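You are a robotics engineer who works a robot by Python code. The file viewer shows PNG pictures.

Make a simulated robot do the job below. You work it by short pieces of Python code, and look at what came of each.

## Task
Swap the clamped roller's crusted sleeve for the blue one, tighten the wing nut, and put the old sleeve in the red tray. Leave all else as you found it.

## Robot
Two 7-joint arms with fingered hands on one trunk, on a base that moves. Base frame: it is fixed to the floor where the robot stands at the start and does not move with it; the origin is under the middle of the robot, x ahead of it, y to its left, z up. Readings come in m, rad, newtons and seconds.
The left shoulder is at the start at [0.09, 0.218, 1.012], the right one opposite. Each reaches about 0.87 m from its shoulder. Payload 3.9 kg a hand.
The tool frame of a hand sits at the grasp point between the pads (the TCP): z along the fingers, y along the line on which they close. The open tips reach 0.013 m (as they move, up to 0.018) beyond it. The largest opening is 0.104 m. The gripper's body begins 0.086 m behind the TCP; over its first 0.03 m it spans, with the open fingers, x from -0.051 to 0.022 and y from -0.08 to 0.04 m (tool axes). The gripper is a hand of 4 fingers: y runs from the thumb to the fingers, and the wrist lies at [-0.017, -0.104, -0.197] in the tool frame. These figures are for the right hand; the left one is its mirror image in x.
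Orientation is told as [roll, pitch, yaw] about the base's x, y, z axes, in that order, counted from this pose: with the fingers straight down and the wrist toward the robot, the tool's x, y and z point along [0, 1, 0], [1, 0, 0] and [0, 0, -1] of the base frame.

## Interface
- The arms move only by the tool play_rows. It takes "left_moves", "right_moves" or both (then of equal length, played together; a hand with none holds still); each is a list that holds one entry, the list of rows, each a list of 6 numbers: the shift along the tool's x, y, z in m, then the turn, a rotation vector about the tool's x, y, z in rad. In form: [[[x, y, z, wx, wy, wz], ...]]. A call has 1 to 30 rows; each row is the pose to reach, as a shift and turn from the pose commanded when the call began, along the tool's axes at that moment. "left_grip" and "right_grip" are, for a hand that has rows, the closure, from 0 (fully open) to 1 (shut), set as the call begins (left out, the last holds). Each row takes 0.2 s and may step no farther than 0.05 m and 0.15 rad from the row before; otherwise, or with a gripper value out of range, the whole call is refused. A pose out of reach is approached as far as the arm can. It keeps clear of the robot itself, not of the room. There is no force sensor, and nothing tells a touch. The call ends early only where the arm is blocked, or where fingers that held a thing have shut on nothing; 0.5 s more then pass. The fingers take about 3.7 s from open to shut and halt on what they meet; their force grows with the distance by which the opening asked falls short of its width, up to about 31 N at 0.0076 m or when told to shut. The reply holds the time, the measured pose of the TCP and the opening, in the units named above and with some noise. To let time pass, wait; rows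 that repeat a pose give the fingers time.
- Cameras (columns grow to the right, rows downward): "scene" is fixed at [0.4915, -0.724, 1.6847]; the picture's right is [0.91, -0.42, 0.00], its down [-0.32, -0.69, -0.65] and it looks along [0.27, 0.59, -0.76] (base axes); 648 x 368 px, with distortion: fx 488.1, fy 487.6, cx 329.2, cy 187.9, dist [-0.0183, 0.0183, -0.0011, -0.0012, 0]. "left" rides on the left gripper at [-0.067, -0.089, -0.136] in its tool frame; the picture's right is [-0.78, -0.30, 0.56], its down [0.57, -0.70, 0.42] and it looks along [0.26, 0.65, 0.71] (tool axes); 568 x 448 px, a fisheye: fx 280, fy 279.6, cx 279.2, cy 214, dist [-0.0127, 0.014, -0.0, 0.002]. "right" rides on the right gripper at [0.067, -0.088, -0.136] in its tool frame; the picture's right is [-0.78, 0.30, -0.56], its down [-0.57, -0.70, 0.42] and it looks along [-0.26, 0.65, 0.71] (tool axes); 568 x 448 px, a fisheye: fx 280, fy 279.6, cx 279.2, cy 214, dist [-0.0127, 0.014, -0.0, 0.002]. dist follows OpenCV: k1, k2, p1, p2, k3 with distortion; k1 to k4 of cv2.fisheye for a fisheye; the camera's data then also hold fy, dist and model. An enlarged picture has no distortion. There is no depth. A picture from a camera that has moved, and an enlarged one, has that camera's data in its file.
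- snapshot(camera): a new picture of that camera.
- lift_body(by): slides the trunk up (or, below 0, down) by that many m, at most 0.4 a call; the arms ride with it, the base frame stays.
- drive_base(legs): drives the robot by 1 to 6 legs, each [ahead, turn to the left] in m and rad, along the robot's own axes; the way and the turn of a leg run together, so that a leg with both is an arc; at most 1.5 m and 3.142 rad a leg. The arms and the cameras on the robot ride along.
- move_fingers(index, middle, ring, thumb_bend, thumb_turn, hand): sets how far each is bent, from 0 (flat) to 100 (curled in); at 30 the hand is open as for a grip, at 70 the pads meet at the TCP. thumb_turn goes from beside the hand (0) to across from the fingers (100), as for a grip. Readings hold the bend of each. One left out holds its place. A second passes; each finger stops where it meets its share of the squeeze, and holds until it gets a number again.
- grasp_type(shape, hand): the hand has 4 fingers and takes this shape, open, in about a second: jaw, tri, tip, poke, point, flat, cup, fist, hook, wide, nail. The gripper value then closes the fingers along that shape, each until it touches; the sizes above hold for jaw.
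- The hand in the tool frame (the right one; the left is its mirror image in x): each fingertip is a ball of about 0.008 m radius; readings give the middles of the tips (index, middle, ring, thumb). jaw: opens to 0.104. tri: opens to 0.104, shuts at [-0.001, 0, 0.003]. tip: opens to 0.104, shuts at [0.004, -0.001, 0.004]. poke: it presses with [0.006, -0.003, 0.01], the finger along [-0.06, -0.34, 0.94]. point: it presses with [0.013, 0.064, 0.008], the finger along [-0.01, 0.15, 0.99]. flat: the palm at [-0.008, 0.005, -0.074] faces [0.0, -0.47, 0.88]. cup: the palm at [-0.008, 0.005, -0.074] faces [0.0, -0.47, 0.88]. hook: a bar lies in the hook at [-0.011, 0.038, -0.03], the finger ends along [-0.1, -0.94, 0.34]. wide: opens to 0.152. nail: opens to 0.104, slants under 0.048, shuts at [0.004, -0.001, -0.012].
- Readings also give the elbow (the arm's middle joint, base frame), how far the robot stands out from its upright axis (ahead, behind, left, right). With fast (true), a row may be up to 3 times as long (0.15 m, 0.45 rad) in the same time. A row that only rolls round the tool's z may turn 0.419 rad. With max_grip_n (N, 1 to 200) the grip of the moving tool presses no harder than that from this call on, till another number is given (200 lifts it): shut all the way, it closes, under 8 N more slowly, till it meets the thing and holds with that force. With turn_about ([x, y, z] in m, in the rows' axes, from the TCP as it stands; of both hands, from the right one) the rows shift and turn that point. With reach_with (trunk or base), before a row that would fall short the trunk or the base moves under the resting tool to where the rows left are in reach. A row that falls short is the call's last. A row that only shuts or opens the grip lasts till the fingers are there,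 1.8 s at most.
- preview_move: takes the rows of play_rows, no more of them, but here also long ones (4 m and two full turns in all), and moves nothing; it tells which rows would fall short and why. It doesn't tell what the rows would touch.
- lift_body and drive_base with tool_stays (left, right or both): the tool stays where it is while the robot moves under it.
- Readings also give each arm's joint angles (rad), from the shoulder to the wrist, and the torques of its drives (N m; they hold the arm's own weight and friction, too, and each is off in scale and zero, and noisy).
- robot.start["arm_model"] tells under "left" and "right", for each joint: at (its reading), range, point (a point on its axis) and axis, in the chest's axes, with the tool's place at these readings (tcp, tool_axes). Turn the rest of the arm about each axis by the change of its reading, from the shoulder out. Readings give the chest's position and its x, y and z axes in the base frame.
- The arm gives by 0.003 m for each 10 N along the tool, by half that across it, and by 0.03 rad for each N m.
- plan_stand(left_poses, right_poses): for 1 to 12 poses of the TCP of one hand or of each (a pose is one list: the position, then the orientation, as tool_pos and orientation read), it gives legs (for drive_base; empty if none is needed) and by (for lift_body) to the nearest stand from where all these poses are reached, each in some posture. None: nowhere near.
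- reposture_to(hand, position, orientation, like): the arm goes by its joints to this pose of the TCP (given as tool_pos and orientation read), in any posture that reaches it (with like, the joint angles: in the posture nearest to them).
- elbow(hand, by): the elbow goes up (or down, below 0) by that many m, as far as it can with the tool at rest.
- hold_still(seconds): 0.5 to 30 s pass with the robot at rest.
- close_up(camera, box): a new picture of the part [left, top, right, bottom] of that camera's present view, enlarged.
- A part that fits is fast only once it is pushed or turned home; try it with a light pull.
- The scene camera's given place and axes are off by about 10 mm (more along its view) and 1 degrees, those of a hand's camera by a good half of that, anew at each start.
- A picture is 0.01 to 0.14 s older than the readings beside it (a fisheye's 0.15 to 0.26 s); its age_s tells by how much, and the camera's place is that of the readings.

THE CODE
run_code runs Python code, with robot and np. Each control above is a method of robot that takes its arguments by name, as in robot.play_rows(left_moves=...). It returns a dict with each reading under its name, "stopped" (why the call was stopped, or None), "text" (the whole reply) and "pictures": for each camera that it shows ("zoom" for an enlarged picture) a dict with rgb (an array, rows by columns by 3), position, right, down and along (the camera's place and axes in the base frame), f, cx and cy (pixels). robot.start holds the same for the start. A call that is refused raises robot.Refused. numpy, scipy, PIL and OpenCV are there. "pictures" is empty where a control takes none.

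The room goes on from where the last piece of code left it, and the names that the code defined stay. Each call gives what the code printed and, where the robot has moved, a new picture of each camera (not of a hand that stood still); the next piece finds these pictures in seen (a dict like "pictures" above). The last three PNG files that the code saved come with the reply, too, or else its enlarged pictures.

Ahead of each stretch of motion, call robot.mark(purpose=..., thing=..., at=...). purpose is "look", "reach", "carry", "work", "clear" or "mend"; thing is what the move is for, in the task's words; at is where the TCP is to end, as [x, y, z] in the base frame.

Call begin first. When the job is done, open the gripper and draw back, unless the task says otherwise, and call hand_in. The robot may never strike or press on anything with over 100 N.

Request:
begin()

```text
The code runs in /workdir/runs/start0.
clock: 0.0
left_tool_pos: [0.4817, 0.0638, 1.055]
left_orientation: [0.0, 0.001, 0.002]
left_gripper_width: 0.1037
left_shape: jaw
left_bend: [30.0, 30.0, 30.0, 30.0, 98.0]
left_fingertips: [[-0.0125, 0.059, 0.0027], [0.0115, 0.0598, 0.0041], [0.0355, 0.0599, 0.0], [0.0003, -0.0595, 0.0011]]
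left_joint angles: [1.438, 0.915, -0.607, 2.175, 1.309, -2.011, 1.358]
left_joint torques: [12.02, 4.05, 6.77, -1.76, -1.22, 0.18, 0.05]
left_elbow: [0.3368, 0.3665, 1.054]
right_tool_pos: [0.4884, -0.3496, 1.1458]
right_orientation: [0.0, -0.001, 0.0]
right_gripper_width: 0.1036
right_shape: jaw
right_bend: [30.0, 30.0, 30.0, 30.0, 98.0]
right_fingertips: [[0.0124, 0.0583, 0.003], [-0.011, 0.0596, 0.0039], [-0.0354, 0.0595, -0.0002], [0.0006, -0.06, 0.0009]]
right_joint angles: [1.129, 1.552, -0.166, 1.874, 1.609, -1.855, 0.625]
right_joint torques: [9.86, 7.0, 9.94, -2.5, -1.05, 0.66, 0.02]
right_elbow: [0.1875, -0.4851, 1.0732]
trunk travel left (down, up): [-0.448, 0.492]
robot x, y, heading: [-0.0002, 0.0015, -0.002]
stands out: [0.566, 0.242, 0.442, 0.556]
chest position: [0.0001, -0.0015, 0.9949]
chest axes: [[1.0, 0.0, -0.0002], [0.0, 1.0, 0.0001], [0.0002, -0.0001, 1.0]]
at 0 s; pictures: scene, right, left
```

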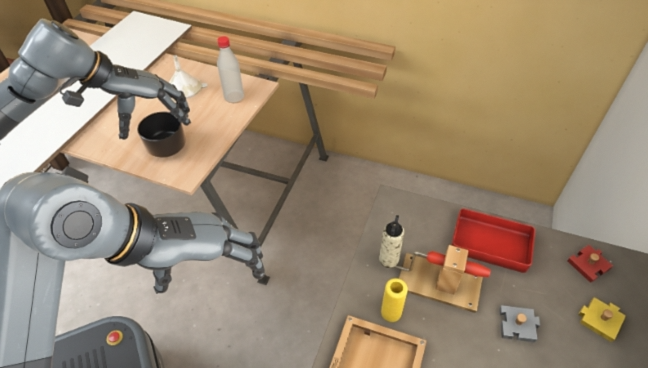

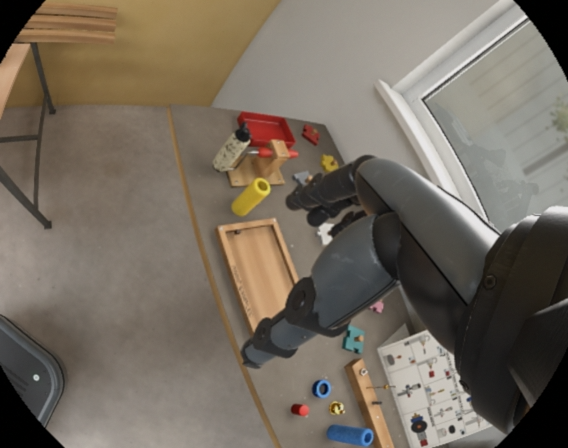

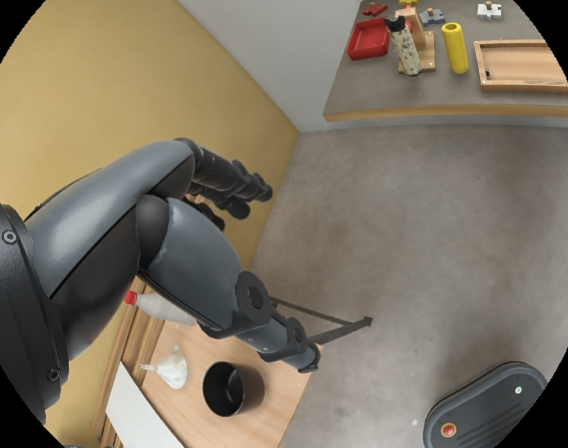

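```python
from PIL import Image
import json
print(robot.start.keys())
print(json.dumps(robot.start['arm_model'],default=lambda o:o.tolist()))
for k,p in robot.start['pictures'].items():
    print(k,{a:b for a,b in p.items() if a!='rgb'})
def cu(cam,box,name):
    r=robot.close_up(camera=cam,box=box)
    p=r['pictures']['zoom']
    Image.fromarray(p['rgb']).save(name+'.png')
    print(name,p['rgb'].shape,{a:b for a,b in p.items() if a!='rgb'})
    return p
s1=cu('scene',[360,195,550,335],'s1')
s2=cu('scene',[365,205,445,285],'s2')
r1=cu('right',[200,100,320,220],'r1')
```

```text
dict_keys(['stopped', 'text', 'clock', 'left_tool_pos', 'left_orientation', 'left_gripper_width', 'left_shape', 'left_bend', 'left_fingertips', 'left_joint angles', 'left_joint torques', 'left_elbow', 'right_tool_pos', 'right_orientation', 'right_gripper_width', 'right_shape', 'right_bend', 'right_fingertips', 'right_joint angles', 'right_joint torques', 'right_elbow', 'trunk travel left (down, up)', 'robot x, y, heading', 'stands out', 'chest position', 'chest axes', 'pictures', 'arm_model'])
{"left": {"at": [1.43815, 0.9149, -0.60668, 2.17451, 1.3097, -2.0101, 1.35734], "range": [[-1.15192, 2.96706], [-0.40143, 2.56563], [-2.56563, 2.56563], [0.03491, 2.51327], [-2.86234, 2.86234], [-2.00713, 2.00713], [-3.00197, 3.00197]], "point": [[0.0698, 0.1536, 0.0001], [0.0902, 0.2179, 0.0171], [0.1604, 0.2684, 0.0229], [0.3373, 0.3664, 0.0544], [0.3534, 0.2728, 0.1158], [0.3778, 0.0809, 0.2574], [0.4109, 0.0809, 0.2134]], "axis": [[0.0, -0.9554, -0.2954], [0.1322, -0.2928, 0.947], [-0.8097, -0.583, -0.0673], [0.3944, -0.4556, -0.798], [0.1018, 0.8848, -0.4548], [-0.7805, -0.2124, -0.5879], [-0.6015, -0.0008, 0.7989]], "slides": [false, false, false, false, false, false, false], "tcp": [0.4822, 0.0642,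 0.0608], "tool_axes": [[-0.0009, 1.0, 0.0003], [1.0, 0.0009, -0.0004], [-0.0004, 0.0003, -1.0]]}, "right": {"at": [1.12853, 1.5516, -0.16511, 1.87379, 1.60884, -1.85476, 0.625], "range": [[-1.15192, 2.96706], [-0.40143, 2.56563], [-2.56563, 2.56563], [0.03491, 2.51327], [-2.86234, 2.86234], [-2.00713, 2.00713], [-3.00197, 3.00197]], "point": [[0.0698, -0.1535, 0.0001], [0.0884, -0.2195, 0.0113], [0.113, -0.3016, 0.0245], [0.1872, -0.4845, 0.0784], [0.2497, -0.4475, 0.1651], [0.3834, -0.3671, 0.3472], [0.4165, -0.3671, 0.3032]], "axis": [[0.0, -0.9553, 0.2956], [-0.4278, -0.2672, -0.8635], [0.2836, -0.9467, 0.1524], [-0.7762, -0.1334, 0.6162], [0.4528, 0.5623, 0.692], [0.4679, -0.8105, 0.3524], [0.6018, 0.0002, -0.7987]], "slides": [false, false, false, false, false, false, false], "tcp": [0.4878, -0.3503, 0.1506], "tool_axes": [[-0.0007, 1.0, -0.0003], [1.0, 0.0007, -0.0001], [-0.0001, -0.0003, -1.0]]}}
scene {'position': array([ 0.4915, -0.724 ,  1.6847]), 'right': array([ 0.9088, -0.4172,  0.    ]), 'down': array([-0.3167, -0.6901, -0.6507]), 'along': array([ 0.2715,  0.5914, -0.7593]), 'f': 488.1, 'cx': 329.2, 'cy': 187.9, 'fy': 487.6, 'dist': array([-0.0183,  0.0183, -0.0011, -0.0012,  0.    ]), 'model': 'radial', 'age_s': 0.076}
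right {'position': array([ 0.4006, -0.2832,  1.2806]), 'right': array([ 0.2964, -0.7763,  0.5563]), 'down': array([-0.701 , -0.5724, -0.4253]), 'along': array([ 0.6486, -0.2639, -0.7139]), 'f': 280.0, 'cx': 279.2, 'cy': 214.0, 'fy': 279.6, 'dist': array([-0.0127,  0.014 , -0.    ,  0.002 ]), 'model': 'fisheye', 'age_s': 0.238}
left {'position': array([ 0.3941, -0.0019,  1.1925]), 'right': array([-0.2963, -0.7758, -0.557 ]), 'down': array([-0.7029,  0.572 , -0.4227]), 'along': array([ 0.6466,  0.2663, -0.7148]), 'f': 280.0, 'cx': 279.2, 'cy': 214.0, 'fy': 279.6, 'dist': array([-0.0127,  0.014 , -0.    ,  0.002 ]), 'model': 'fisheye', 'age_s': 0.179}
s1 (372, 648, 3) {'position': array([ 0.4915, -0.724 ,  1.6847]), 'right': array([ 0.9088, -0.4172,  0.    ]), 'down': array([-0.3167, -0.6901, -0.6507]), 'along': array([ 0.2715,  0.5914, -0.7593]), 'f': 1287.3, 'cx': -9.7, 'cy': -18.9, 'age_s': 0.076}
s2 (372, 648, 3) {'position': array([ 0.4915, -0.724 ,  1.6847]), 'right': array([ 0.9088, -0.4172,  0.    ]), 'down': array([-0.3167, -0.6901, -0.6507]), 'along': array([ 0.2715,  0.5914, -0.7593]), 'f': 2259.7, 'cx': -27.9, 'cy': -79.4, 'age_s': 0.076}
r1 (568, 568, 3) {'position': array([ 0.4006, -0.2832,  1.2806]), 'right': array([ 0.2964, -0.7763,  0.5563]), 'down': array([-0.701 , -0.5724, -0.4253]), 'along': array([ 0.6486, -0.2639, -0.7139]), 'f': 1213.2, 'cx': 377.1, 'cy': 540.9, 'age_s': 0.238}
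at 0 s; pictures: s1.png, s2.png, r1.png
```

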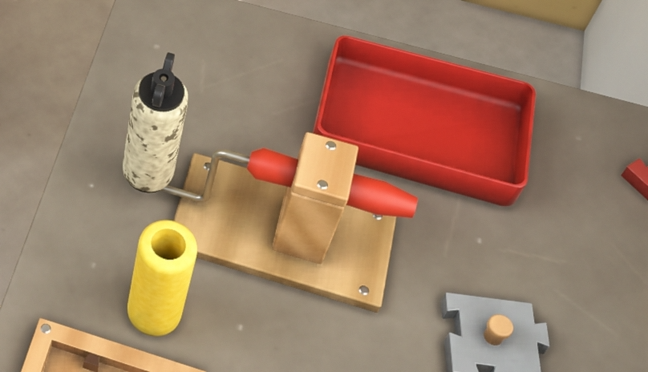

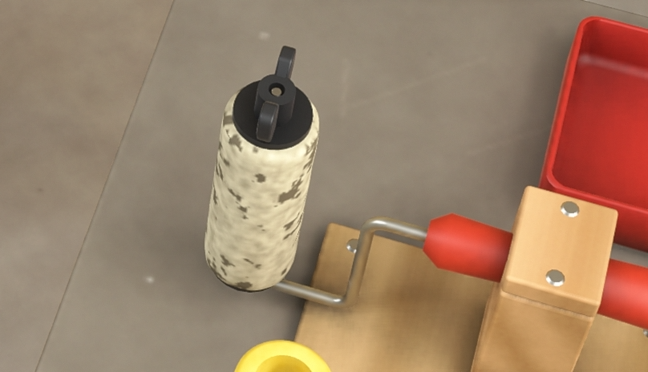

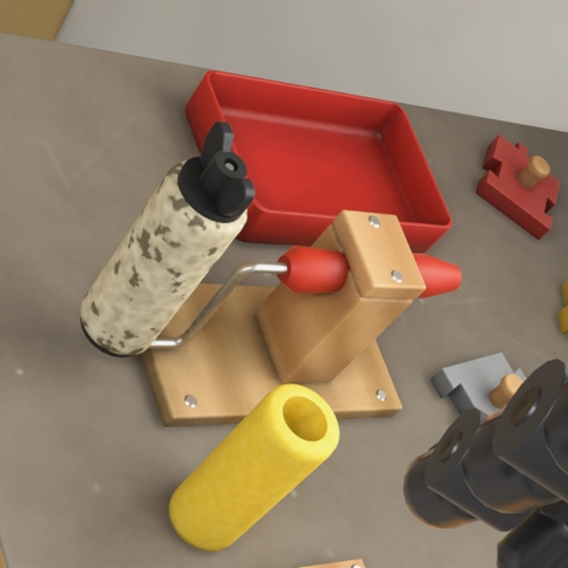

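```python
l1=cu('left',[340,0,480,110],'l1')
r2=cu('right',[270,330,410,448],'r2')
r3=cu('right',[190,180,370,360],'r3')
```

```text
l1 (568, 568, 3) {'position': array([ 0.3941, -0.0019,  1.1925]), 'right': array([-0.2963, -0.7758, -0.557 ]), 'down': array([-0.7029,  0.572 , -0.4227]), 'along': array([ 0.6466,  0.2663, -0.7148]), 'f': 603.6, 'cx': -140.2, 'cy': 781.8, 'age_s': 0.179}
r2 (568, 568, 3) {'position': array([ 0.4006, -0.2832,  1.2806]), 'right': array([ 0.2964, -0.7763,  0.5563]), 'down': array([-0.701 , -0.5724, -0.4253]), 'along': array([ 0.6486, -0.2639, -0.7139]), 'f': 711.6, 'cx': 53.1, 'cy': -314.3, 'age_s': 0.238}
r3 (568, 568, 3) {'position': array([ 0.4006, -0.2832,  1.2806]), 'right': array([ 0.2964, -0.7763,  0.5563]), 'down': array([-0.701 , -0.5724, -0.4253]), 'along': array([ 0.6486, -0.2639, -0.7139]), 'f': 767.2, 'cx': 281.0, 'cy': 101.7, 'age_s': 0.238}
at 0 s; pictures: l1.png, r2.png, r3.png
```

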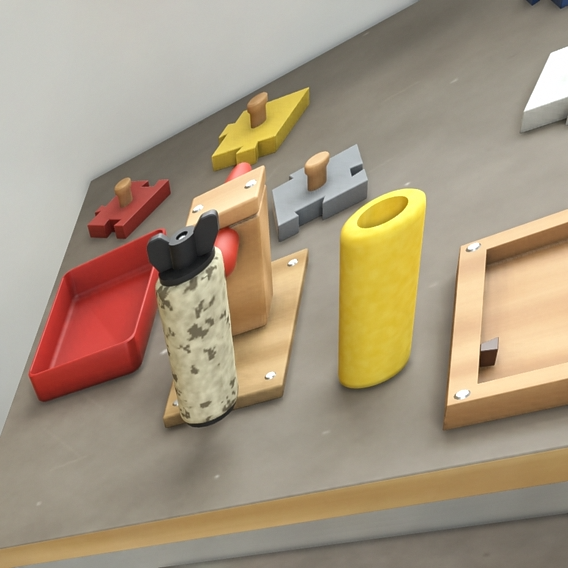

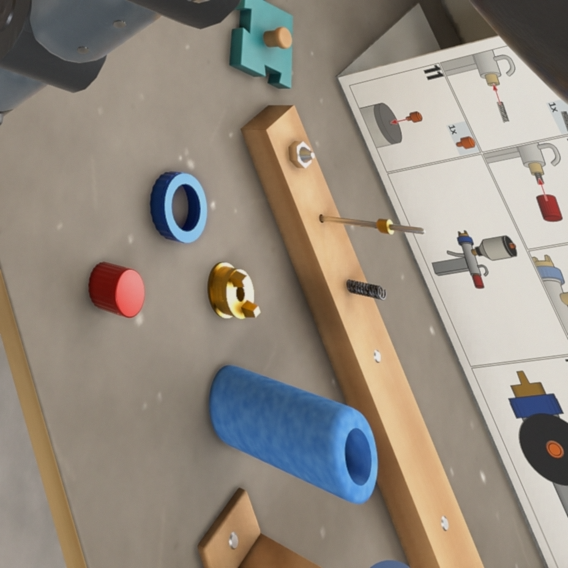

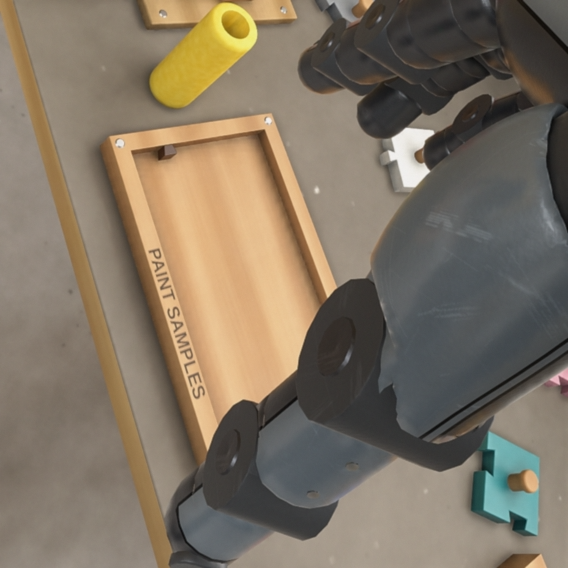

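```python
s3=cu('scene',[375,208,415,248],'s3')
r4=cu('right',[222,115,262,155],'r4')
l2=cu('left',[375,5,415,45],'l2')
```

```text
s3 (372, 648, 3) {'position': array([ 0.4915, -0.724 ,  1.6847]), 'right': array([ 0.9088, -0.4172,  0.    ]), 'down': array([-0.3167, -0.6901, -0.6507]), 'along': array([ 0.2715,  0.5914, -0.7593]), 'f': 4524.1, 'cx': -286.6, 'cy': -186.9, 'age_s': 0.076}
r4 (568, 568, 3) {'position': array([ 0.4006, -0.2832,  1.2806]), 'right': array([ 0.2964, -0.7763,  0.5563]), 'down': array([-0.701 , -0.5724, -0.4253]), 'along': array([ 0.6486, -0.2639, -0.7139]), 'f': 2118.9, 'cx': 579.6, 'cy': 909.6, 'age_s': 0.238}
l2 (568, 568, 3) {'position': array([ 0.3941, -0.0019,  1.1925]), 'right': array([-0.2963, -0.7758, -0.557 ]), 'down': array([-0.7029,  0.572 , -0.4227]), 'along': array([ 0.6466,  0.2663, -0.7148]), 'f': 1826.1, 'cx': -707.9, 'cy': 1897.1, 'age_s': 0.179}
at 0 s; pictures: s3.png, r4.png, l2.png
```

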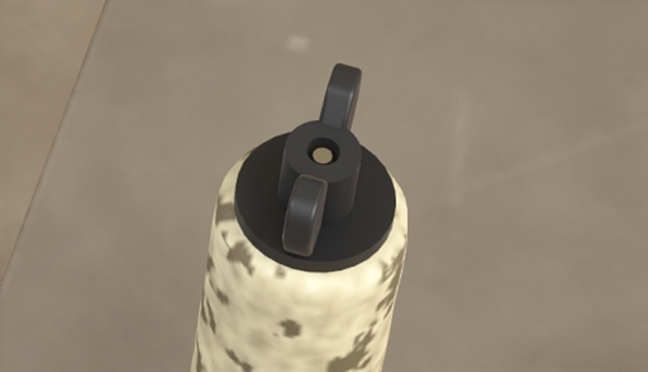

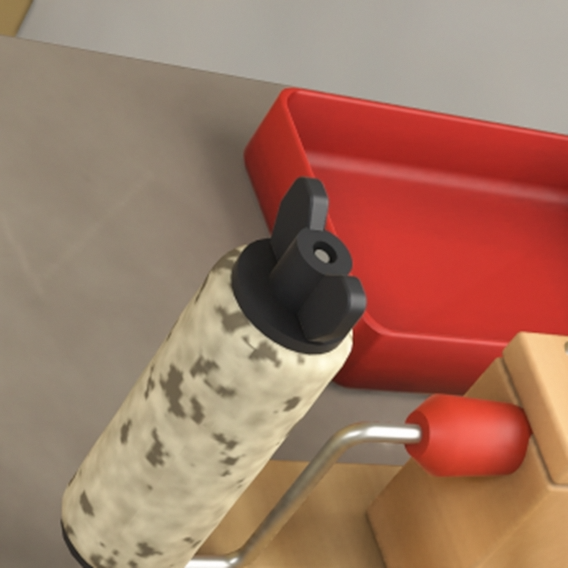

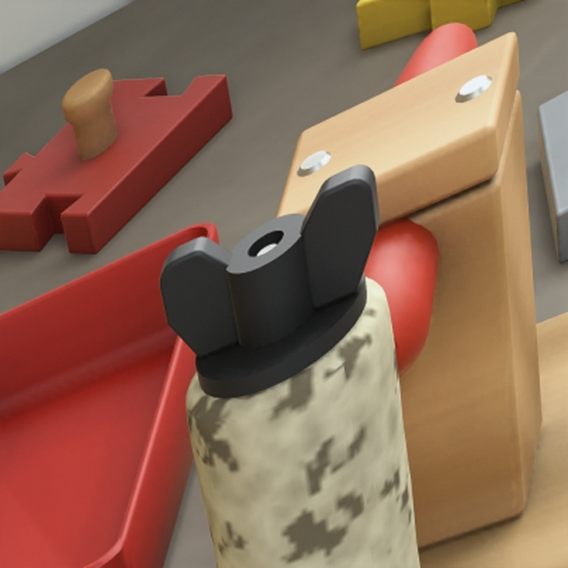

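```python
import cv2
from scipy.spatial.transform import Rotation as Rot
np.set_printoptions(precision=4,suppress=True,linewidth=160)
def ray(p,uv):
    u,v=uv
    if 'dist' in p:
        K=np.array([[p['f'],0,p['cx']],[0,p.get('fy',p['f']),p['cy']],[0,0,1]])
        pts=np.array([[[u,v]]],float)
        if p['model']=='fisheye': x,y=cv2.fisheye.undistortPoints(pts,K,np.array(p['dist'],float))[0,0]
        else: x,y=cv2.undistortPoints(pts,K,np.array(p['dist'],float))[0,0]
    else:
        x=(u-p['cx'])/p['f']; y=(v-p['cy'])/p['f']
    d=x*np.array(p['right'])+y*np.array(p['down'])+np.array(p['along'])
    return np.array(p['position']),d/np.linalg.norm(d)
def proj(p,X):
    X=np.atleast_2d(np.array(X,float))-p['position']
    C=np.stack([X@p['right'],X@p['down'],X@p['along']],1)
    if 'dist' in p:
        K=np.array([[p['f'],0,p['cx']],[0,p.get('fy',p['f']),p['cy']],[0,0,1]])
        if p['model']=='fisheye': uv=cv2.fisheye.projectPoints(C[None],np.zeros(3),np.zeros(3),K,np.array(p['dist'],float))[0][0]
        else: uv=cv2.projectPoints(C,np.zeros(3),np.zeros(3),K,np.array(p['dist'],float))[0][:,0]
    else:
        uv=np.stack([C[:,0]/C[:,2]*p['f']+p['cx'],C[:,1]/C[:,2]*p['f']+p['cy']],1)
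    return uv.squeeze()
def tri(*obs):
    A=np.zeros((3,3));b=np.zeros(3);rs=[]
    for p,uv in obs:
        o,d=ray(p,uv);M=np.eye(3)-np.outer(d,d);A+=M;b+=M@o;rs.append((o,M))
    X=np.linalg.solve(A,b)
    return X,np.array([np.linalg.norm(M@(X-o)) for o,M in rs])
def onz(p,uv,z):
    o,d=ray(p,uv);return o+d*(z-o[2])/d[2]
print('nut top',tri((s3,(322,151)),(r4,(324,252)),(l2,(266,243))))
print('clamp screw far',tri((s2,(570,209)),(r1,(374,221)),(l2,(314,163))))
print('clamp screw near',tri((s2,(555,278)),(r1,(397,276)),(l2,(474,88))))
print('yellow top',tri((s1,(168,243)),(r1,(305,418)),(l1,(383,210))))
print('base screw',tri((s1,(364,290)),(r1,(381,395)),(l1,(292,263))))
print('base screw2',tri((r1,(190,401)),(l1,(270,376))))
print('tray screw',tri((s1,(46,328)),(r3,(120,143)),(l1,(462,394))))
print('tray screw2',tri((r3,(269,120)),(l1,(473,247))))
print('red knob',tri((r1,(539,166)),(l2,(88,88))))
print('gray knob',tri((s1,(500,327)),(l1,(317,161))))
print('red tray corner',tri((s1,(341,38)),(r1,(211,73)),(l1,(31,373))))
```

```text
nut top (array([ 0.8399, -0.2743,  0.9376]), array([0.0056, 0.005 , 0.0082]))
clamp screw far (array([ 0.9432, -0.3505,  0.8882]), array([0.0051, 0.005 , 0.0079]))
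clamp screw near (array([ 0.9183, -0.376 ,  0.8882]), array([0.0051, 0.0045, 0.0076]))
yellow top (array([ 0.7947, -0.3697,  0.8851]), array([0.0048, 0.0032, 0.0061]))
base screw (array([ 0.9459, -0.4251,  0.7892]), array([0.0045, 0.0048, 0.0068]))
base screw2 (array([ 0.8659, -0.3356,  0.7733]), array([0.0025, 0.0025]))
tray screw (array([ 0.7112, -0.3546,  0.7941]), array([0.0047, 0.004 , 0.0047]))
tray screw2 (array([ 0.8258, -0.4622,  0.7863]), array([0.0017, 0.0017]))
red knob (array([ 1.2657, -0.4634,  0.8003]), array([0.0052, 0.0052]))
gray knob (array([ 1.0081, -0.4954,  0.8108]), array([0.0055, 0.0055]))
red tray corner (array([ 1.0563, -0.2282,  0.8133]), array([0.0053, 0.0078, 0.009 ]))
at 0 s; pictures: none, as the robot has not moved
```

```python
P0=robot.start['pictures']
for z in (0.765,0.775):
    print('z',z)
    print('edge scene',onz(P0['scene'],(381,185),z),onz(P0['scene'],(313,366),z))
    print('edge right',[onz(P0['right'],uv,z) for uv in [(171,107),(195,240),(240,358),(280,446)]])
    print('edge left',[onz(P0['left'],uv,z) for uv in [(324,114),(450,107),(560,110)]])
    print('side',onz(P0['scene'],(553,230),z),onz(P0['scene'],(646,252),z))
    print('blue top',onz(r2,(358,457),z+0.115),'blue bottom',onz(r2,(232,404),z))
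    print('yellow bottom',onz(r1,(204,515),z),onz(s1,(155,312),z),onz(l1,(374,369),z))
print('tray',[onz(s1,uv,0.81) for uv in [(341,38),(535,85),(522,187),(316,130)]])
print('wings',tri((s3,(347,68)),(r4,(310,182)),(l2,(195,243))),tri((s3,(303,205)),(r4,(355,293)),(l2,(355,172))))
print('sleeve bottom',tri((s2,(250,255)),(r1,(117,320)),(l1,(207,408))))
# top-down mosaic
def topdown(p,z,x0,x1,y0,y1,res):
    xs=np.arange(x1,x0,-res);ys=np.arange(y1,y0,-res)
    X,Y=np.meshgrid(xs,ys,indexing='ij')
    uv=proj(p,np.stack([X.ravel(),Y.ravel(),np.full(X.size,z)],1)).astype(np.float32)
    return cv2.remap(p['rgb'],uv[:,0].reshape(X.shape),uv[:,1].reshape(X.shape),cv2.INTER_LINEAR)
def grid(im,x0,x1,y0,y1,res,step):
    im=im.copy()
    for x in np.arange(np.ceil(x0/step)*step,x1,step):
        r=int((x1-x)/res);cv2.line(im,(0,r),(im.shape[1],r),(0,255,0),1);cv2.putText(im,'%.1f'%x,(0,r-2),0,0.4,(255,255,0))
    for y in np.arange(np.ceil(y0/step)*step,y1,step):
        c=int((y1-y)/res);cv2.line(im,(c,0),(c,im.shape[0]),(0,255,0),1);cv2.putText(im,'%.1f'%y,(c+2,12),0,0.4,(255,255,0))
    return im
a=(-0.4,1.6,-1.5,1.0,0.0025)
for k in P0: Image.fromarray(grid(topdown(P0[k],0.77,*a),*a,0.2)).save('td_%s.png'%k)
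```

```text
z 0.765
edge scene [ 0.9418 -0.053   0.765 ] [ 0.607  -0.3992  0.765 ]
edge right [array([ 0.9482, -0.0729,  0.765 ]), array([ 0.6721, -0.3261,  0.765 ]), array([ 0.5002, -0.5157,  0.765 ]), array([ 0.3487, -0.6746,  0.765 ])]
edge left [array([ 0.9618, -0.0552,  0.765 ]), array([ 0.74  , -0.2679,  0.765 ]), array([ 0.5748, -0.4318,  0.765 ])]
side [ 1.2386 -0.3417  0.765 ] [ 1.3871 -0.4771  0.765 ]
blue top [ 0.4074 -0.8038  0.88  ] blue bottom [ 0.4086 -0.816   0.765 ]
yellow bottom [ 0.8091 -0.3759  0.765 ] [ 0.7956 -0.366   0.765 ] [ 0.8096 -0.3751  0.765 ]
z 0.775
edge scene [ 0.9369 -0.0602  0.775 ] [ 0.6058 -0.4028  0.775 ]
edge right [array([ 0.9376, -0.0769,  0.775 ]), array([ 0.6669, -0.3253,  0.775 ]), array([ 0.4983, -0.5112,  0.775 ]), array([ 0.3497, -0.667 ,  0.775 ])]
edge left [array([ 0.9485, -0.054 ,  0.775 ]), array([ 0.7319, -0.2617,  0.775 ]), array([ 0.5705, -0.4218,  0.775 ])]
side [ 1.2305 -0.3459  0.775 ] [ 1.3774 -0.4798  0.775 ]
blue top [ 0.4072 -0.7908  0.89  ] blue bottom [ 0.4084 -0.8057  0.775 ]
yellow bottom [ 0.8012 -0.3741  0.775 ] [ 0.7923 -0.3699  0.775 ] [ 0.7999 -0.3663  0.775 ]
tray [array([ 1.0521, -0.2276,  0.81  ]), array([ 1.1708, -0.337 ,  0.81  ]), array([ 1.0955, -0.4112,  0.81  ]), array([ 0.9787, -0.2985,  0.81  ])]
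wings (array([ 0.85  , -0.2629,  0.9445]), array([0.0038, 0.0038, 0.0061])) (array([ 0.8276, -0.2869,  0.943 ]), array([0.0061, 0.0041, 0.008 ]))
sleeve bottom (array([ 0.8434, -0.2734,  0.8072]), array([0.0064, 0.0062, 0.0071]))
at 0 s; pictures: td_scene.png, td_right.png, td_left.png
```

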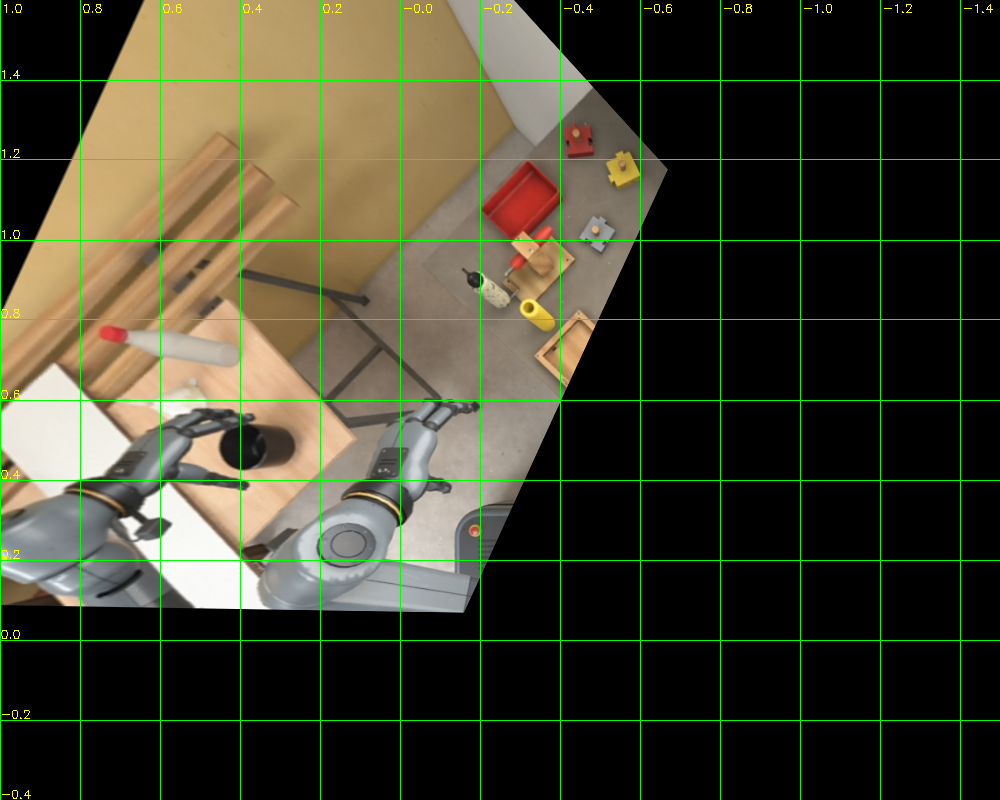

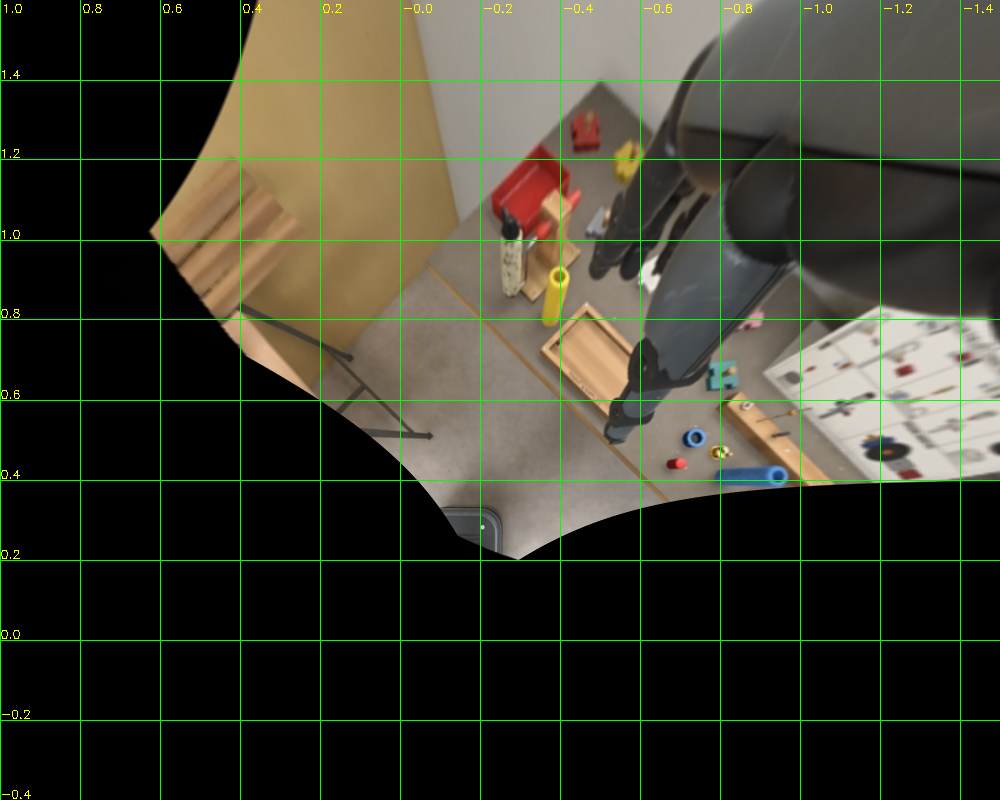

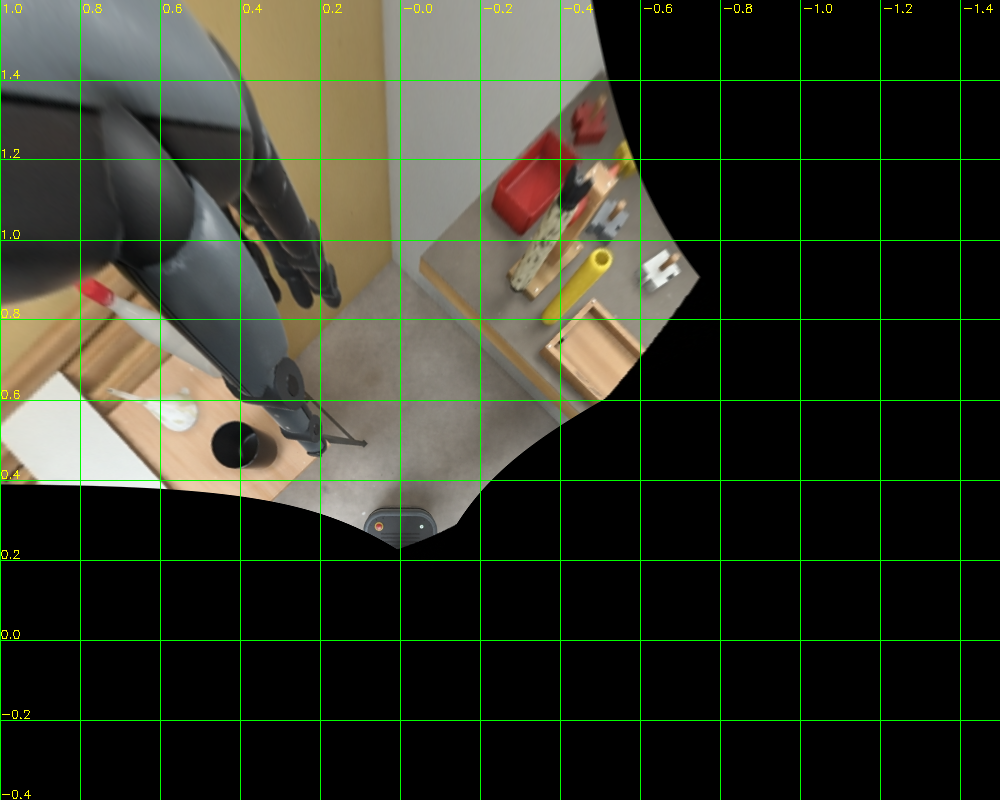

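```python
TH=np.radians(-44.3)
U=np.array([np.cos(TH),np.sin(TH),0]);V=np.array([-np.sin(TH),np.cos(TH),0]);Z=np.array([0,0,1.])
def uv(X): return np.array([X@U,X@V,X[2]])
def xyz(u,v,z): return u*U+v*V+z*Z
S,L,R=P0['scene'],P0['left'],P0['right']
for n,o in {'estop':[(S,(114,337)),(L,(448,430))],'sidecorner':[(S,(192,193)),(L,(323,346))],'pot':[(S,(160,126)),(L,(224,389))],'bottlecap':[(S,(223,40)),(L,(130,297))],'legfoot far':[(S,(324,158)),(R,(52,110))],'legfoot near':[(L,(370,321)),(R,(48,226))],'led':[(L,(518,390)),(R,(36,377))]}.items():
    X,e=tri(*o);print(n,X,uv(X),e)
X,_=tri((S,(114,337)),(L,(448,430)))
for z in (X[2]-0.03,X[2]-0.08):
    print([onz(L,q,z) for q in [(424,440),(428,412),(465,384),(505,364),(530,366),(545,385)]])
b1=cu('left',[400,330,568,448],'b1')
b2=cu('scene',[0,0,330,200],'b2')
b3=cu('left',[60,260,380,448],'b3')
```

```text
estop [0.1486 0.1236 0.2432] [0.02   0.1923 0.2432] [0.0009 0.0009]
sidecorner [0.5117 0.2196 0.6568] [0.2128 0.5146 0.6568] [0.0038 0.0038]
pot [0.4893 0.4265 0.7444] [0.0523 0.647  0.7444] [0.0046 0.0046]
bottlecap [0.7303 0.5322 0.8953] [0.151  0.8909 0.8953] [0.0018 0.0018]
legfoot far [1.1007 0.6581 0.1228] [0.3282 1.2398 0.1228] [0.0026 0.0026]
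legfoot near [ 0.6818  0.2634 -0.06  ] [ 0.304   0.6647 -0.06  ] [0.0046 0.0046]
led [ 0.1487 -0.1197  0.2185] [0.19   0.0182 0.2185] [0.008 0.008]
[array([0.1429, 0.2102, 0.2132]), array([0.2289, 0.1613, 0.2132]), array([0.2542, 0.018 , 0.2132]), array([ 0.238 , -0.1214,  0.2132]), array([ 0.1827, -0.1874,  0.2132]), array([ 0.0995, -0.201 ,  0.2132])]
[array([0.1301, 0.221 , 0.1632]), array([0.2205, 0.1696, 0.1632]), array([0.2471, 0.019 , 0.1632]), array([ 0.2301, -0.1275,  0.1632]), array([ 0.1719, -0.1969,  0.1632]), array([ 0.0845, -0.2111,  0.1632])]
b1 (568, 568, 3) {'position': array([ 0.3941, -0.0019,  1.1925]), 'right': array([-0.2963, -0.7758, -0.557 ]), 'down': array([-0.7029,  0.572 , -0.4227]), 'along': array([ 0.6466,  0.2663, -0.7148]), 'f': 340.1, 'cx': -161.7, 'cy': -161.7, 'age_s': 0.179}
b2 (372, 648, 3) {'position': array([ 0.4915, -0.724 ,  1.6847]), 'right': array([ 0.9088, -0.4172,  0.    ]), 'down': array([-0.3167, -0.6901, -0.6507]), 'along': array([ 0.2715,  0.5914, -0.7593]), 'f': 905.2, 'cx': 613.7, 'cy': 349.1, 'age_s': 0.076}
b3 (568, 568, 3) {'position': array([ 0.3941, -0.0019,  1.1925]), 'right': array([-0.2963, -0.7758, -0.557 ]), 'down': array([-0.7029,  0.572 , -0.4227]), 'along': array([ 0.6466,  0.2663, -0.7148]), 'f': 214.0, 'cx': 458.8, 'cy': 108.8, 'age_s': 0.179}
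at 0 s; pictures: b1.png, b2.png, b3.png
```

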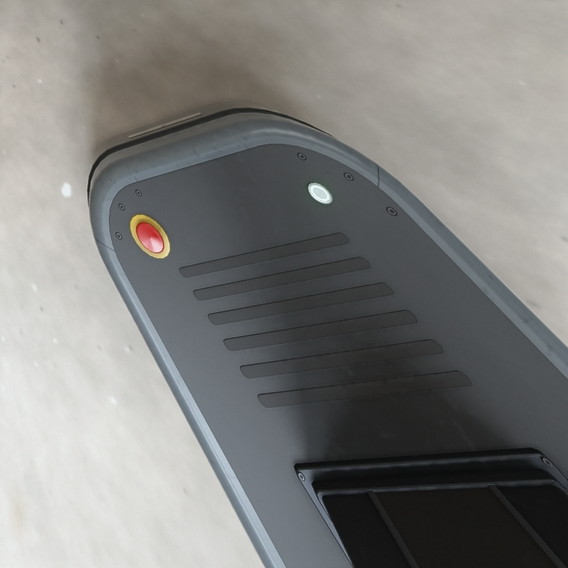

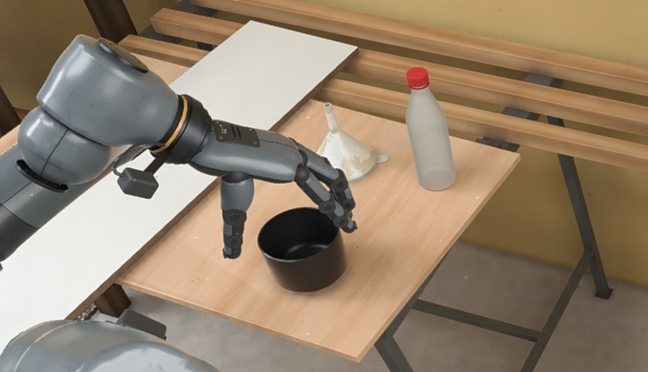

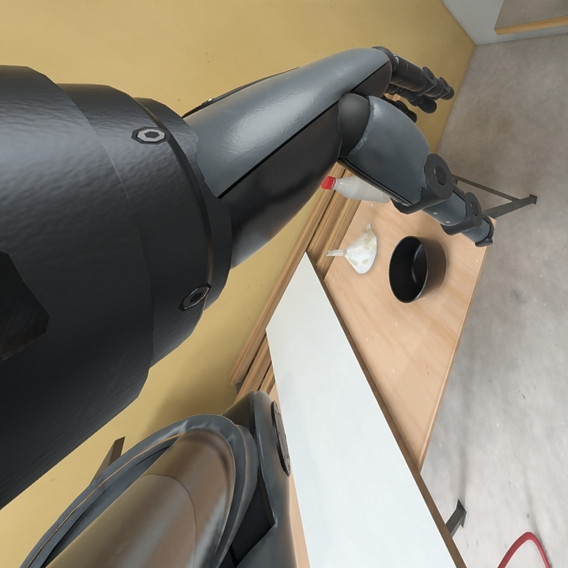

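```python
print('board',[ (onz(b3,q,0.68),uv(onz(b3,q,0.68))) for q in [(307,253),(422,470),(468,566)]])
AM=robot.start['arm_model']
def rod(a,t):
    K=np.array([[0,-a[2],a[1]],[a[2],0,-a[0]],[-a[1],a[0],0]])
    return np.eye(3)+np.sin(t)*K+(1-np.cos(t))*K@K
class Arm:
    def __init__(s,m):
        s.at=np.array(m['at']);s.rng=np.array(m['range']);s.pt=np.array(m['point']);s.ax=np.array(m['axis']);s.ax/=np.linalg.norm(s.ax,axis=1)[:,None]
        s.tcp=np.array(m['tcp']);s.R=np.array(m['tool_axes']).T
    def fk(s,q,full=False):
        Rm=np.eye(3);t=np.zeros(3);ps=[];axs=[]
        for i in range(7):
            ps.append(Rm@s.pt[i]+t);axs.append(Rm@s.ax[i])
            Ri=rod(s.ax[i],q[i]-s.at[i]);t=t+Rm@(s.pt[i]-Ri@s.pt[i]);Rm=Rm@Ri
        p=Rm@s.tcp+t;Rt=Rm@s.R
        return (p,Rt,np.array(ps),np.array(axs)) if full else (p,Rt)
    def ik(s,p,Rt,q0,it=60,margin=0.05):
        q=np.array(q0,float);lo=s.rng[:,0]+margin;hi=s.rng[:,1]-margin;mid=(lo+hi)/2;half=(hi-lo)/2
        for k in range(it):
            pc,Rc,ps,axs=s.fk(q,True)
            e=np.r_[p-pc,0.3*Rot.from_matrix(Rt@Rc.T).as_rotvec()]
            J=np.vstack([np.cross(axs,pc-ps).T,0.3*axs.T])
            act=np.ones(7)
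            g=-0.15*((q-mid)/half)**5*(k<it*0.6)
            for _ in range(3):
                Ja=J*act;Ji=Ja.T@np.linalg.inv(Ja@Ja.T+1e-4*np.eye(6))
                dq=Ji@e+(np.eye(7)-Ji@Ja)@(g*act)
                bad=((q<=lo+1e-6)&(dq<0))|((q>=hi-1e-6)&(dq>0))
                if not (bad&(act>0)).any():break
                act[bad]=0
            n=np.abs(dq).max()
            if n>0.3:dq*=0.3/n
            q=np.clip(q+dq,lo,hi)
            if np.linalg.norm(e)<3e-4 and k>5:break
        pc,Rc=s.fk(q)
        return q,np.linalg.norm(np.r_[p-pc,0.3*Rot.from_matrix(Rt@Rc.T).as_rotvec()])
ARM={h:Arm(AM[h]) for h in('left','right')}
R0=np.array([[0,1,0],[1,0,0],[0,0,-1.]]).T
def ori(r,p,y): return Rot.from_euler('xyz',[r,p,y]).as_matrix()@R0
def rpy(Rm): return Rot.from_matrix(Rm@R0.T).as_euler('xyz')
def Rz(a): return rod(Z,a)
def tochest(st,p,Rm):
    # st = x,y,heading,chest z
    Rb=Rz(st[2]);return Rb.T@(p-np.array([st[0],st[1],st[3]])),Rb.T@Rm
NUT=np.array([0.842,-0.274,0.93])
def yawrange(h,st,p,y0=0,pitch=0):
    a=ARM[h];q0,e=a.ik(*tochest(st,p,ori(0,pitch,st[2]+y0)),a.at,150)
    if e>0.002:return None
    out=[]
    for sg in(-1,1):
        q=q0;last=0
        for d in range(10,271,10):
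            q,e=a.ik(*tochest(st,p,ori(0,pitch,st[2]+y0+sg*np.radians(d))),q,30)
            if e>0.002:break
            last=d
        out.append(sg*last+np.degrees(y0+st[2]-TH))
    return np.round(out)
import time
t=time.time()
for (u,v,hd) in [(0.35,0.15,0),(0.42,0.2,0),(0.40,0.15,15)]:
  for cz in (1.0,1.15,1.3):
    b=xyz(u,v,0);st=(b[0],b[1],TH+np.radians(hd),cz)
    print(u,v,hd,cz,yawrange('left',st,NUT),yawrange('right',st,NUT,0.5))
print(time.time()-t)
```

```text
board [(array([0.7189, 1.0172, 0.68  ]), array([-0.1959,  1.2301,  0.68  ])), (array([0.2061, 0.5232, 0.68  ]), array([-0.2179,  0.5184,  0.68  ])), (array([0.1232, 0.4523, 0.68  ]), array([-0.2277,  0.4097,  0.68  ]))]
0.35 0.15 0 1.0 None [-71. 159.]
0.35 0.15 0 1.15 [-240.   60.] [-61. 159.]
0.35 0.15 0 1.3 [-240.  100.] [-41. 139.]
0.42 0.2 0 1.0 None [-91. 209.]
0.42 0.2 0 1.15 None [-91. 269.]
0.42 0.2 0 1.3 [-270.   90.] None
0.4 0.15 15 1.0 None [-86. 214.]
0.4 0.15 15 1.15 [-235.   55.] [-86. 274.]
0.4 0.15 15 1.3 [-245.   95.] [-26. 264.]
1.14691162109375
at 0 s; pictures: none, as the robot has not moved
```

```python
def top(yaw): return ori(0,0,TH+np.radians(yaw))
def ltilt(yaw,th): # left hand, index side (-x) tilts up by th
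    return top(yaw)@rod(np.array([0,1.,0]),-np.radians(th))
print(ltilt(45,90), uv(ltilt(45,90)[:,2]),uv(ltilt(45,90)[:,1]))
rng=np.random.default_rng(0)
SEEDS={'left':[ARM['left'].at,np.array([1.0,0.5,-0.5,1.3,0.8,-0.6,0.5]),np.array([1.4,0.1,-1.3,1.2,1.2,-0.9,1.]),np.array([-0.2,0.6,0,2.0,0,0,0.])],
       'right':[ARM['right'].at,np.array([1.0,0.5,-0.5,1.3,0.8,-0.6,0.5]),np.array([1.4,0.1,-1.3,1.2,1.2,-0.9,1.])]}
def feas(h,st,p,Rm,margin):
    a=ARM[h];pc,Rc=tochest(st,p,Rm)
    for s in SEEDS[h]:
        q,e=a.ik(pc,Rc,s,60,margin)
        if e<0.002:return q
    return None
def best_margin(h,st,p,Rm):
    for m in (0.35,0.2,0.08):
        if feas(h,st,p,Rm,m) is not None:return m
    return 0
keys=[('right',xyz(.794,.39,.93),top(y)) for y in(-30,0,60,150,182)]+[('left',xyz(.794,.39,.89),ltilt(35,80)),('left',xyz(.794,.39,1.03),ltilt(35,80)),('left',xyz(.975,.523,.795),ltilt(-90,-10)),('left',xyz(.854,-.29,.865),top(-80)),('left',xyz(.794,.39,1.04),top(-80)),('left',xyz(.794,.39,.9),top(-80))]
t=time.time()
for u in(0.36,0.42,0.46):
  for v,hd in((0.05,0),(0.12,0),(0.12,-15),(0.2,-15),(0.2,-30),(0.2,0)):
    for cz in(1.15,1.25):
        b=xyz(u,v,0);st=(b[0],b[1],TH+np.radians(hd),cz)
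        print(u,v,hd,cz,[best_margin(h,st,p,Rm) for h,p,Rm in keys])
print(time.time()-t)
```

```text
[[-0.      0.9999  0.0122]
 [ 0.      0.0122 -0.9999]
 [-1.      0.     -0.    ]] [ 0.7071 -0.7071 -0.    ] [0.7071 0.7071 0.    ]
0.36 0.05 0 1.15 [0, 0.08, 0.35, 0, 0, 0.35, 0.2, 0.35, 0.2, 0.35, 0.35]
0.36 0.05 0 1.25 [0, 0, 0.2, 0, 0, 0.35, 0.35, 0, 0.08, 0.35, 0.35]
0.36 0.12 0 1.15 [0.2, 0.35, 0.35, 0.2, 0, 0.35, 0.08, 0.35, 0, 0.35, 0.2]
0.36 0.12 0 1.25 [0.08, 0.2, 0.35, 0, 0, 0.35, 0.2, 0.35, 0, 0.35, 0.35]
0.36 0.12 -15 1.15 [0, 0.08, 0.35, 0, 0, 0.2, 0, 0.35, 0.35, 0.35, 0.35]
0.36 0.12 -15 1.25 [0, 0, 0.2, 0, 0, 0.35, 0.08, 0.35, 0.2, 0.35, 0.35]
0.36 0.2 -15 1.15 [0.2, 0.35, 0.35, 0.08, 0, 0.2, 0, 0.35, 0, 0.35, 0.35]
0.36 0.2 -15 1.25 [0.08, 0.2, 0.35, 0, 0, 0.2, 0.08, 0.35, 0, 0.35, 0.2]
0.36 0.2 -30 1.15 [0, 0.08, 0.2, 0, 0, 0, 0, 0.35, 0.35, 0.35, 0.35]
0.36 0.2 -30 1.25 [0, 0, 0.2, 0, 0, 0.08, 0, 0.35, 0.2, 0.35, 0.35]
0.36 0.2 0 1.15 [0.35, 0.35, 0.35, 0.35, 0.2, 0.2, 0, 0.35, 0, 0.35, 0.2]
0.36 0.2 0 1.25 [0.35, 0.35, 0.35, 0.35, 0.2, 0.35, 0.2, 0.35, 0, 0.2, 0.35]
0.42 0.05 0 1.15 [0, 0.08, 0.35, 0, 0, 0.2, 0, 0.35, 0.35, 0.35, 0.35]
0.42 0.05 0 1.25 [0, 0, 0.35, 0, 0, 0.35, 0.2, 0.35, 0.2, 0.35, 0.35]
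0.42 0.12 0 1.15 [0.2, 0.35, 0.35, 0.35, 0, 0.2, 0, 0.35, 0, 0.35, 0.35]
0.42 0.12 0 1.25 [0.08, 0.2, 0.35, 0.2, 0, 0.35, 0.2, 0.35, 0, 0.35, 0.2]
0.42 0.12 -15 1.15 [0, 0.08, 0.35, 0, 0, 0.08, 0, 0.35, 0.35, 0.35, 0.35]
0.42 0.12 -15 1.25 [0, 0, 0.2, 0, 0, 0.2, 0.08, 0.35, 0.35, 0.35, 0.35]
0.42 0.2 -15 1.15 [0.2, 0.35, 0.35, 0.2, 0, 0, 0, 0.35, 0, 0.2, 0.2]
0.42 0.2 -15 1.25 [0.08, 0.2, 0.35, 0.2, 0, 0.2, 0, 0.35, 0, 0.2, 0.35]
0.42 0.2 -30 1.15 [0, 0.2, 0.35, 0, 0, 0, 0, 0.35, 0.35, 0.2, 0.2]
0.42 0.2 -30 1.25 [0, 0, 0.2, 0, 0, 0, 0, 0.35, 0.35, 0, 0.2]
0.42 0.2 0 1.15 [0.35, 0.35, 0.35, 0.35, 0.35, 0.2, 0, 0.35, 0, 0.35, 0.35]
0.42 0.2 0 1.25 [0.2, 0.35, 0.35, 0.35, 0.35, 0.2, 0.08, 0.35, 0, 0.35, 0.35]
0.46 0.05 0 1.15 [0, 0.08, 0.35, 0.08, 0, 0.2, 0, 0.35, 0.35, 0.35, 0.35]
0.46 0.05 0 1.25 [0, 0, 0.2, 0, 0, 0.35, 0.08, 0.35, 0.2, 0.35, 0.35]
0.46 0.12 0 1.15 [0.2, 0.35, 0.35, 0.35, 0.08, 0.08, 0, 0.35, 0.08, 0.35, 0.35]
0.46 0.12 0 1.25 [0, 0.2, 0.35, 0.35, 0, 0.2, 0.08, 0.35, 0, 0.35, 0.2]
0.46 0.12 -15 1.15 [0, 0.08, 0.35, 0, 0, 0.08, 0, 0.35, 0.35, 0.2, 0.2]
0.46 0.12 -15 1.25 [0, 0, 0.2, 0, 0, 0.08, 0, 0.35, 0.35, 0.2, 0.35]
0.46 0.2 -15 1.15 [0.2, 0.35, 0.35, 0.35, 0.08, 0, 0, 0.35, 0.08, 0.08, 0]
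0.46 0.2 -15 1.25 [0.08, 0.2, 0.35, 0.2, 0, 0.08, 0, 0.35, 0, 0.08, 0.2]
0.46 0.2 -30 1.15 [0.08, 0.2, 0.35, 0, 0, 0, 0, 0.35, 0.35, 0.08, 0]
0.46 0.2 -30 1.25 [0, 0, 0.2, 0, 0, 0, 0, 0.35, 0.35, 0, 0.08]
0.46 0.2 0 1.15 [0.35, 0.35, 0.35, 0.35, 0.35, 0.08, 0, 0.35, 0, 0.2, 0.2]
0.46 0.2 0 1.25 [0.2, 0.35, 0.35, 0.35, 0.35, 0.2, 0, 0.35, 0, 0.2, 0.35]
34.2782347202301
at 0 s; pictures: none, as the robot has not moved
```

```python
LOG=[]
def show(r,hands=('left','right')):
    global last
    last=r;LOG.append({k:v for k,v in r.items() if k!='pictures'})
    print('t',r['clock'],'stopped',r['stopped'],'base',r['robot x, y, heading'],'chest z',r['chest position'][2])
    for h in hands:
        o=np.degrees(r[h+'_orientation']);o[2]-=np.degrees(TH)
        print(' ',h,'uvz',uv(np.array(r[h+'_tool_pos'])),'rpy',np.round(o,1),'w',r[h+'_gripper_width'],'q',r[h+'_joint angles'],'elbow',np.round(uv(np.array(r[h+'_elbow'])),2))
def mark(p,thing,at): robot.mark(purpose=p,thing=thing,at=[float(round(x,4)) for x in at])
mark('reach','wing nut of the clamped roller',xyz(0.927,-0.048,1.146))
r=robot.drive_base(legs=[[0.435,-0.578]]);show(r)
print(r['text'])
```

```text
t 3.0 stopped None base [0.4138, -0.123, -0.565] chest z 0.9948
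  left uvz [0.8412 0.364  1.0557] rpy [ 0.1  0.1 11.9] w 0.1037 q [1.438, 0.915, -0.606, 2.173, 1.311, -2.011, 1.356] elbow [0.64 0.63 1.05]
  right uvz [ 0.9308 -0.0396  1.1453] rpy [-0.1  0.1 11.8] w 0.1036 q [1.129, 1.552, -0.166, 1.874, 1.609, -1.855, 0.625] elbow [ 0.66 -0.23  1.07]
clock: 3.0
left_tool_pos: [0.8562, -0.327, 1.0557]
left_orientation: [0.002, 0.001, -0.565]
left_gripper_width: 0.1037
left_shape: jaw
left_bend: [30.0, 30.0, 30.0, 30.0, 98.0]
left_fingertips: [[-0.0125, 0.059, 0.0027], [0.0115, 0.0598, 0.0041], [0.0355, 0.0599, 0.0], [0.0003, -0.0595, 0.0011]]
left_joint angles: [1.438, 0.915, -0.606, 2.173, 1.311, -2.011, 1.356]
left_joint torques: [12.66, 3.58, 6.52, -1.99, -1.17, 0.11, 0.03]
left_elbow: [0.8987, 0.005, 1.0502]
right_tool_pos: [0.6385, -0.6784, 1.1453]
right_orientation: [-0.001, 0.002, -0.567]
right_gripper_width: 0.1036
right_shape: jaw
right_bend: [30.0, 30.0, 30.0, 30.0, 98.0]
right_fingertips: [[0.0124, 0.0583, 0.003], [-0.011, 0.0596, 0.0039], [-0.035, 0.0599, -0.0007], [0.0006, -0.06, 0.0009]]
right_joint angles: [1.129, 1.552, -0.166, 1.874, 1.609, -1.855, 0.625]
right_joint torques: [9.99, 6.52, 9.95, -2.57, -1.02, 0.62, -0.05]
right_elbow: [0.3123, -0.6315, 1.0745]
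trunk travel left (down, up): [-0.448, 0.492]
robot x, y, heading: [0.4138, -0.123, -0.565]
stands out: [0.566, 0.235, 0.441, 0.557]
chest position: [0.4154, -0.1208, 0.9948]
chest axes: [[0.8435, -0.5371, -0.0008], [0.5371, 0.8435, 0.0004], [0.0005, -0.0008, 1.0]]
at 3 s; pictures: scene, right, left
```

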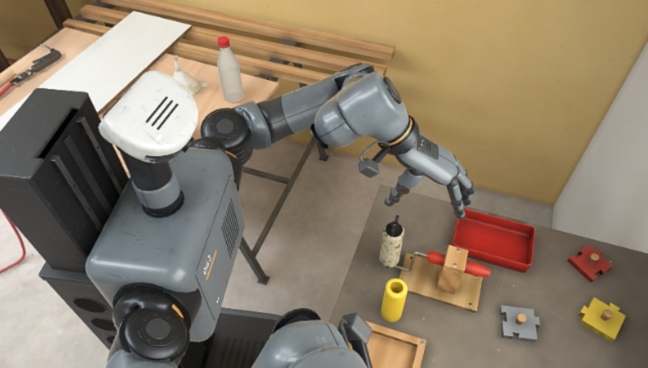

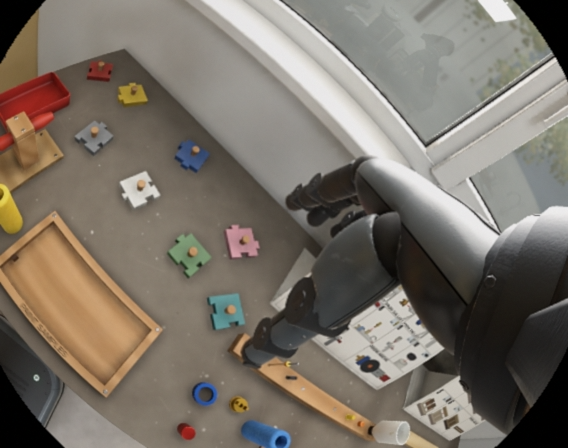

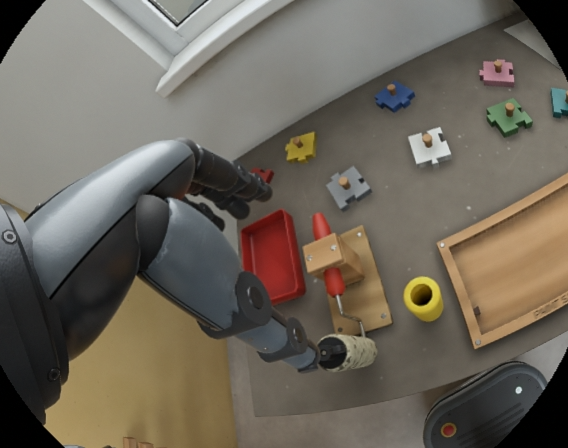

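```python
P1=dict(seen);st1=last
l3=cu('left',[290,210,490,390],'l3')
l4=cu('left',[305,315,385,395],'l4')
l5=cu('left',[230,130,400,310],'l5')
```

```text
l3 (568, 568, 3) {'position': array([ 0.7456, -0.3336,  1.1905]), 'right': array([-0.6676, -0.4949, -0.5563]), 'down': array([-0.2853,  0.8601, -0.4228]), 'along': array([ 0.6877, -0.1235, -0.7154]), 'f': 515.1, 'cx': -20.2, 'cy': 42.7, 'age_s': 0.194}
l4 (568, 568, 3) {'position': array([ 0.7456, -0.3336,  1.1905]), 'right': array([-0.6676, -0.4949, -0.5563]), 'down': array([-0.2853,  0.8601, -0.4228]), 'along': array([ 0.6877, -0.1235, -0.7154]), 'f': 1328.6, 'cx': -93.5, 'cy': -504.4, 'age_s': 0.194}
l5 (568, 568, 3) {'position': array([ 0.7456, -0.3336,  1.1905]), 'right': array([-0.6676, -0.4949, -0.5563]), 'down': array([-0.2853,  0.8601, -0.4228]), 'along': array([ 0.6877, -0.1235, -0.7154]), 'f': 792.4, 'cx': 165.9, 'cy': 263.5, 'age_s': 0.194}
at 3 s; pictures: l3.png, l4.png, l5.png
```

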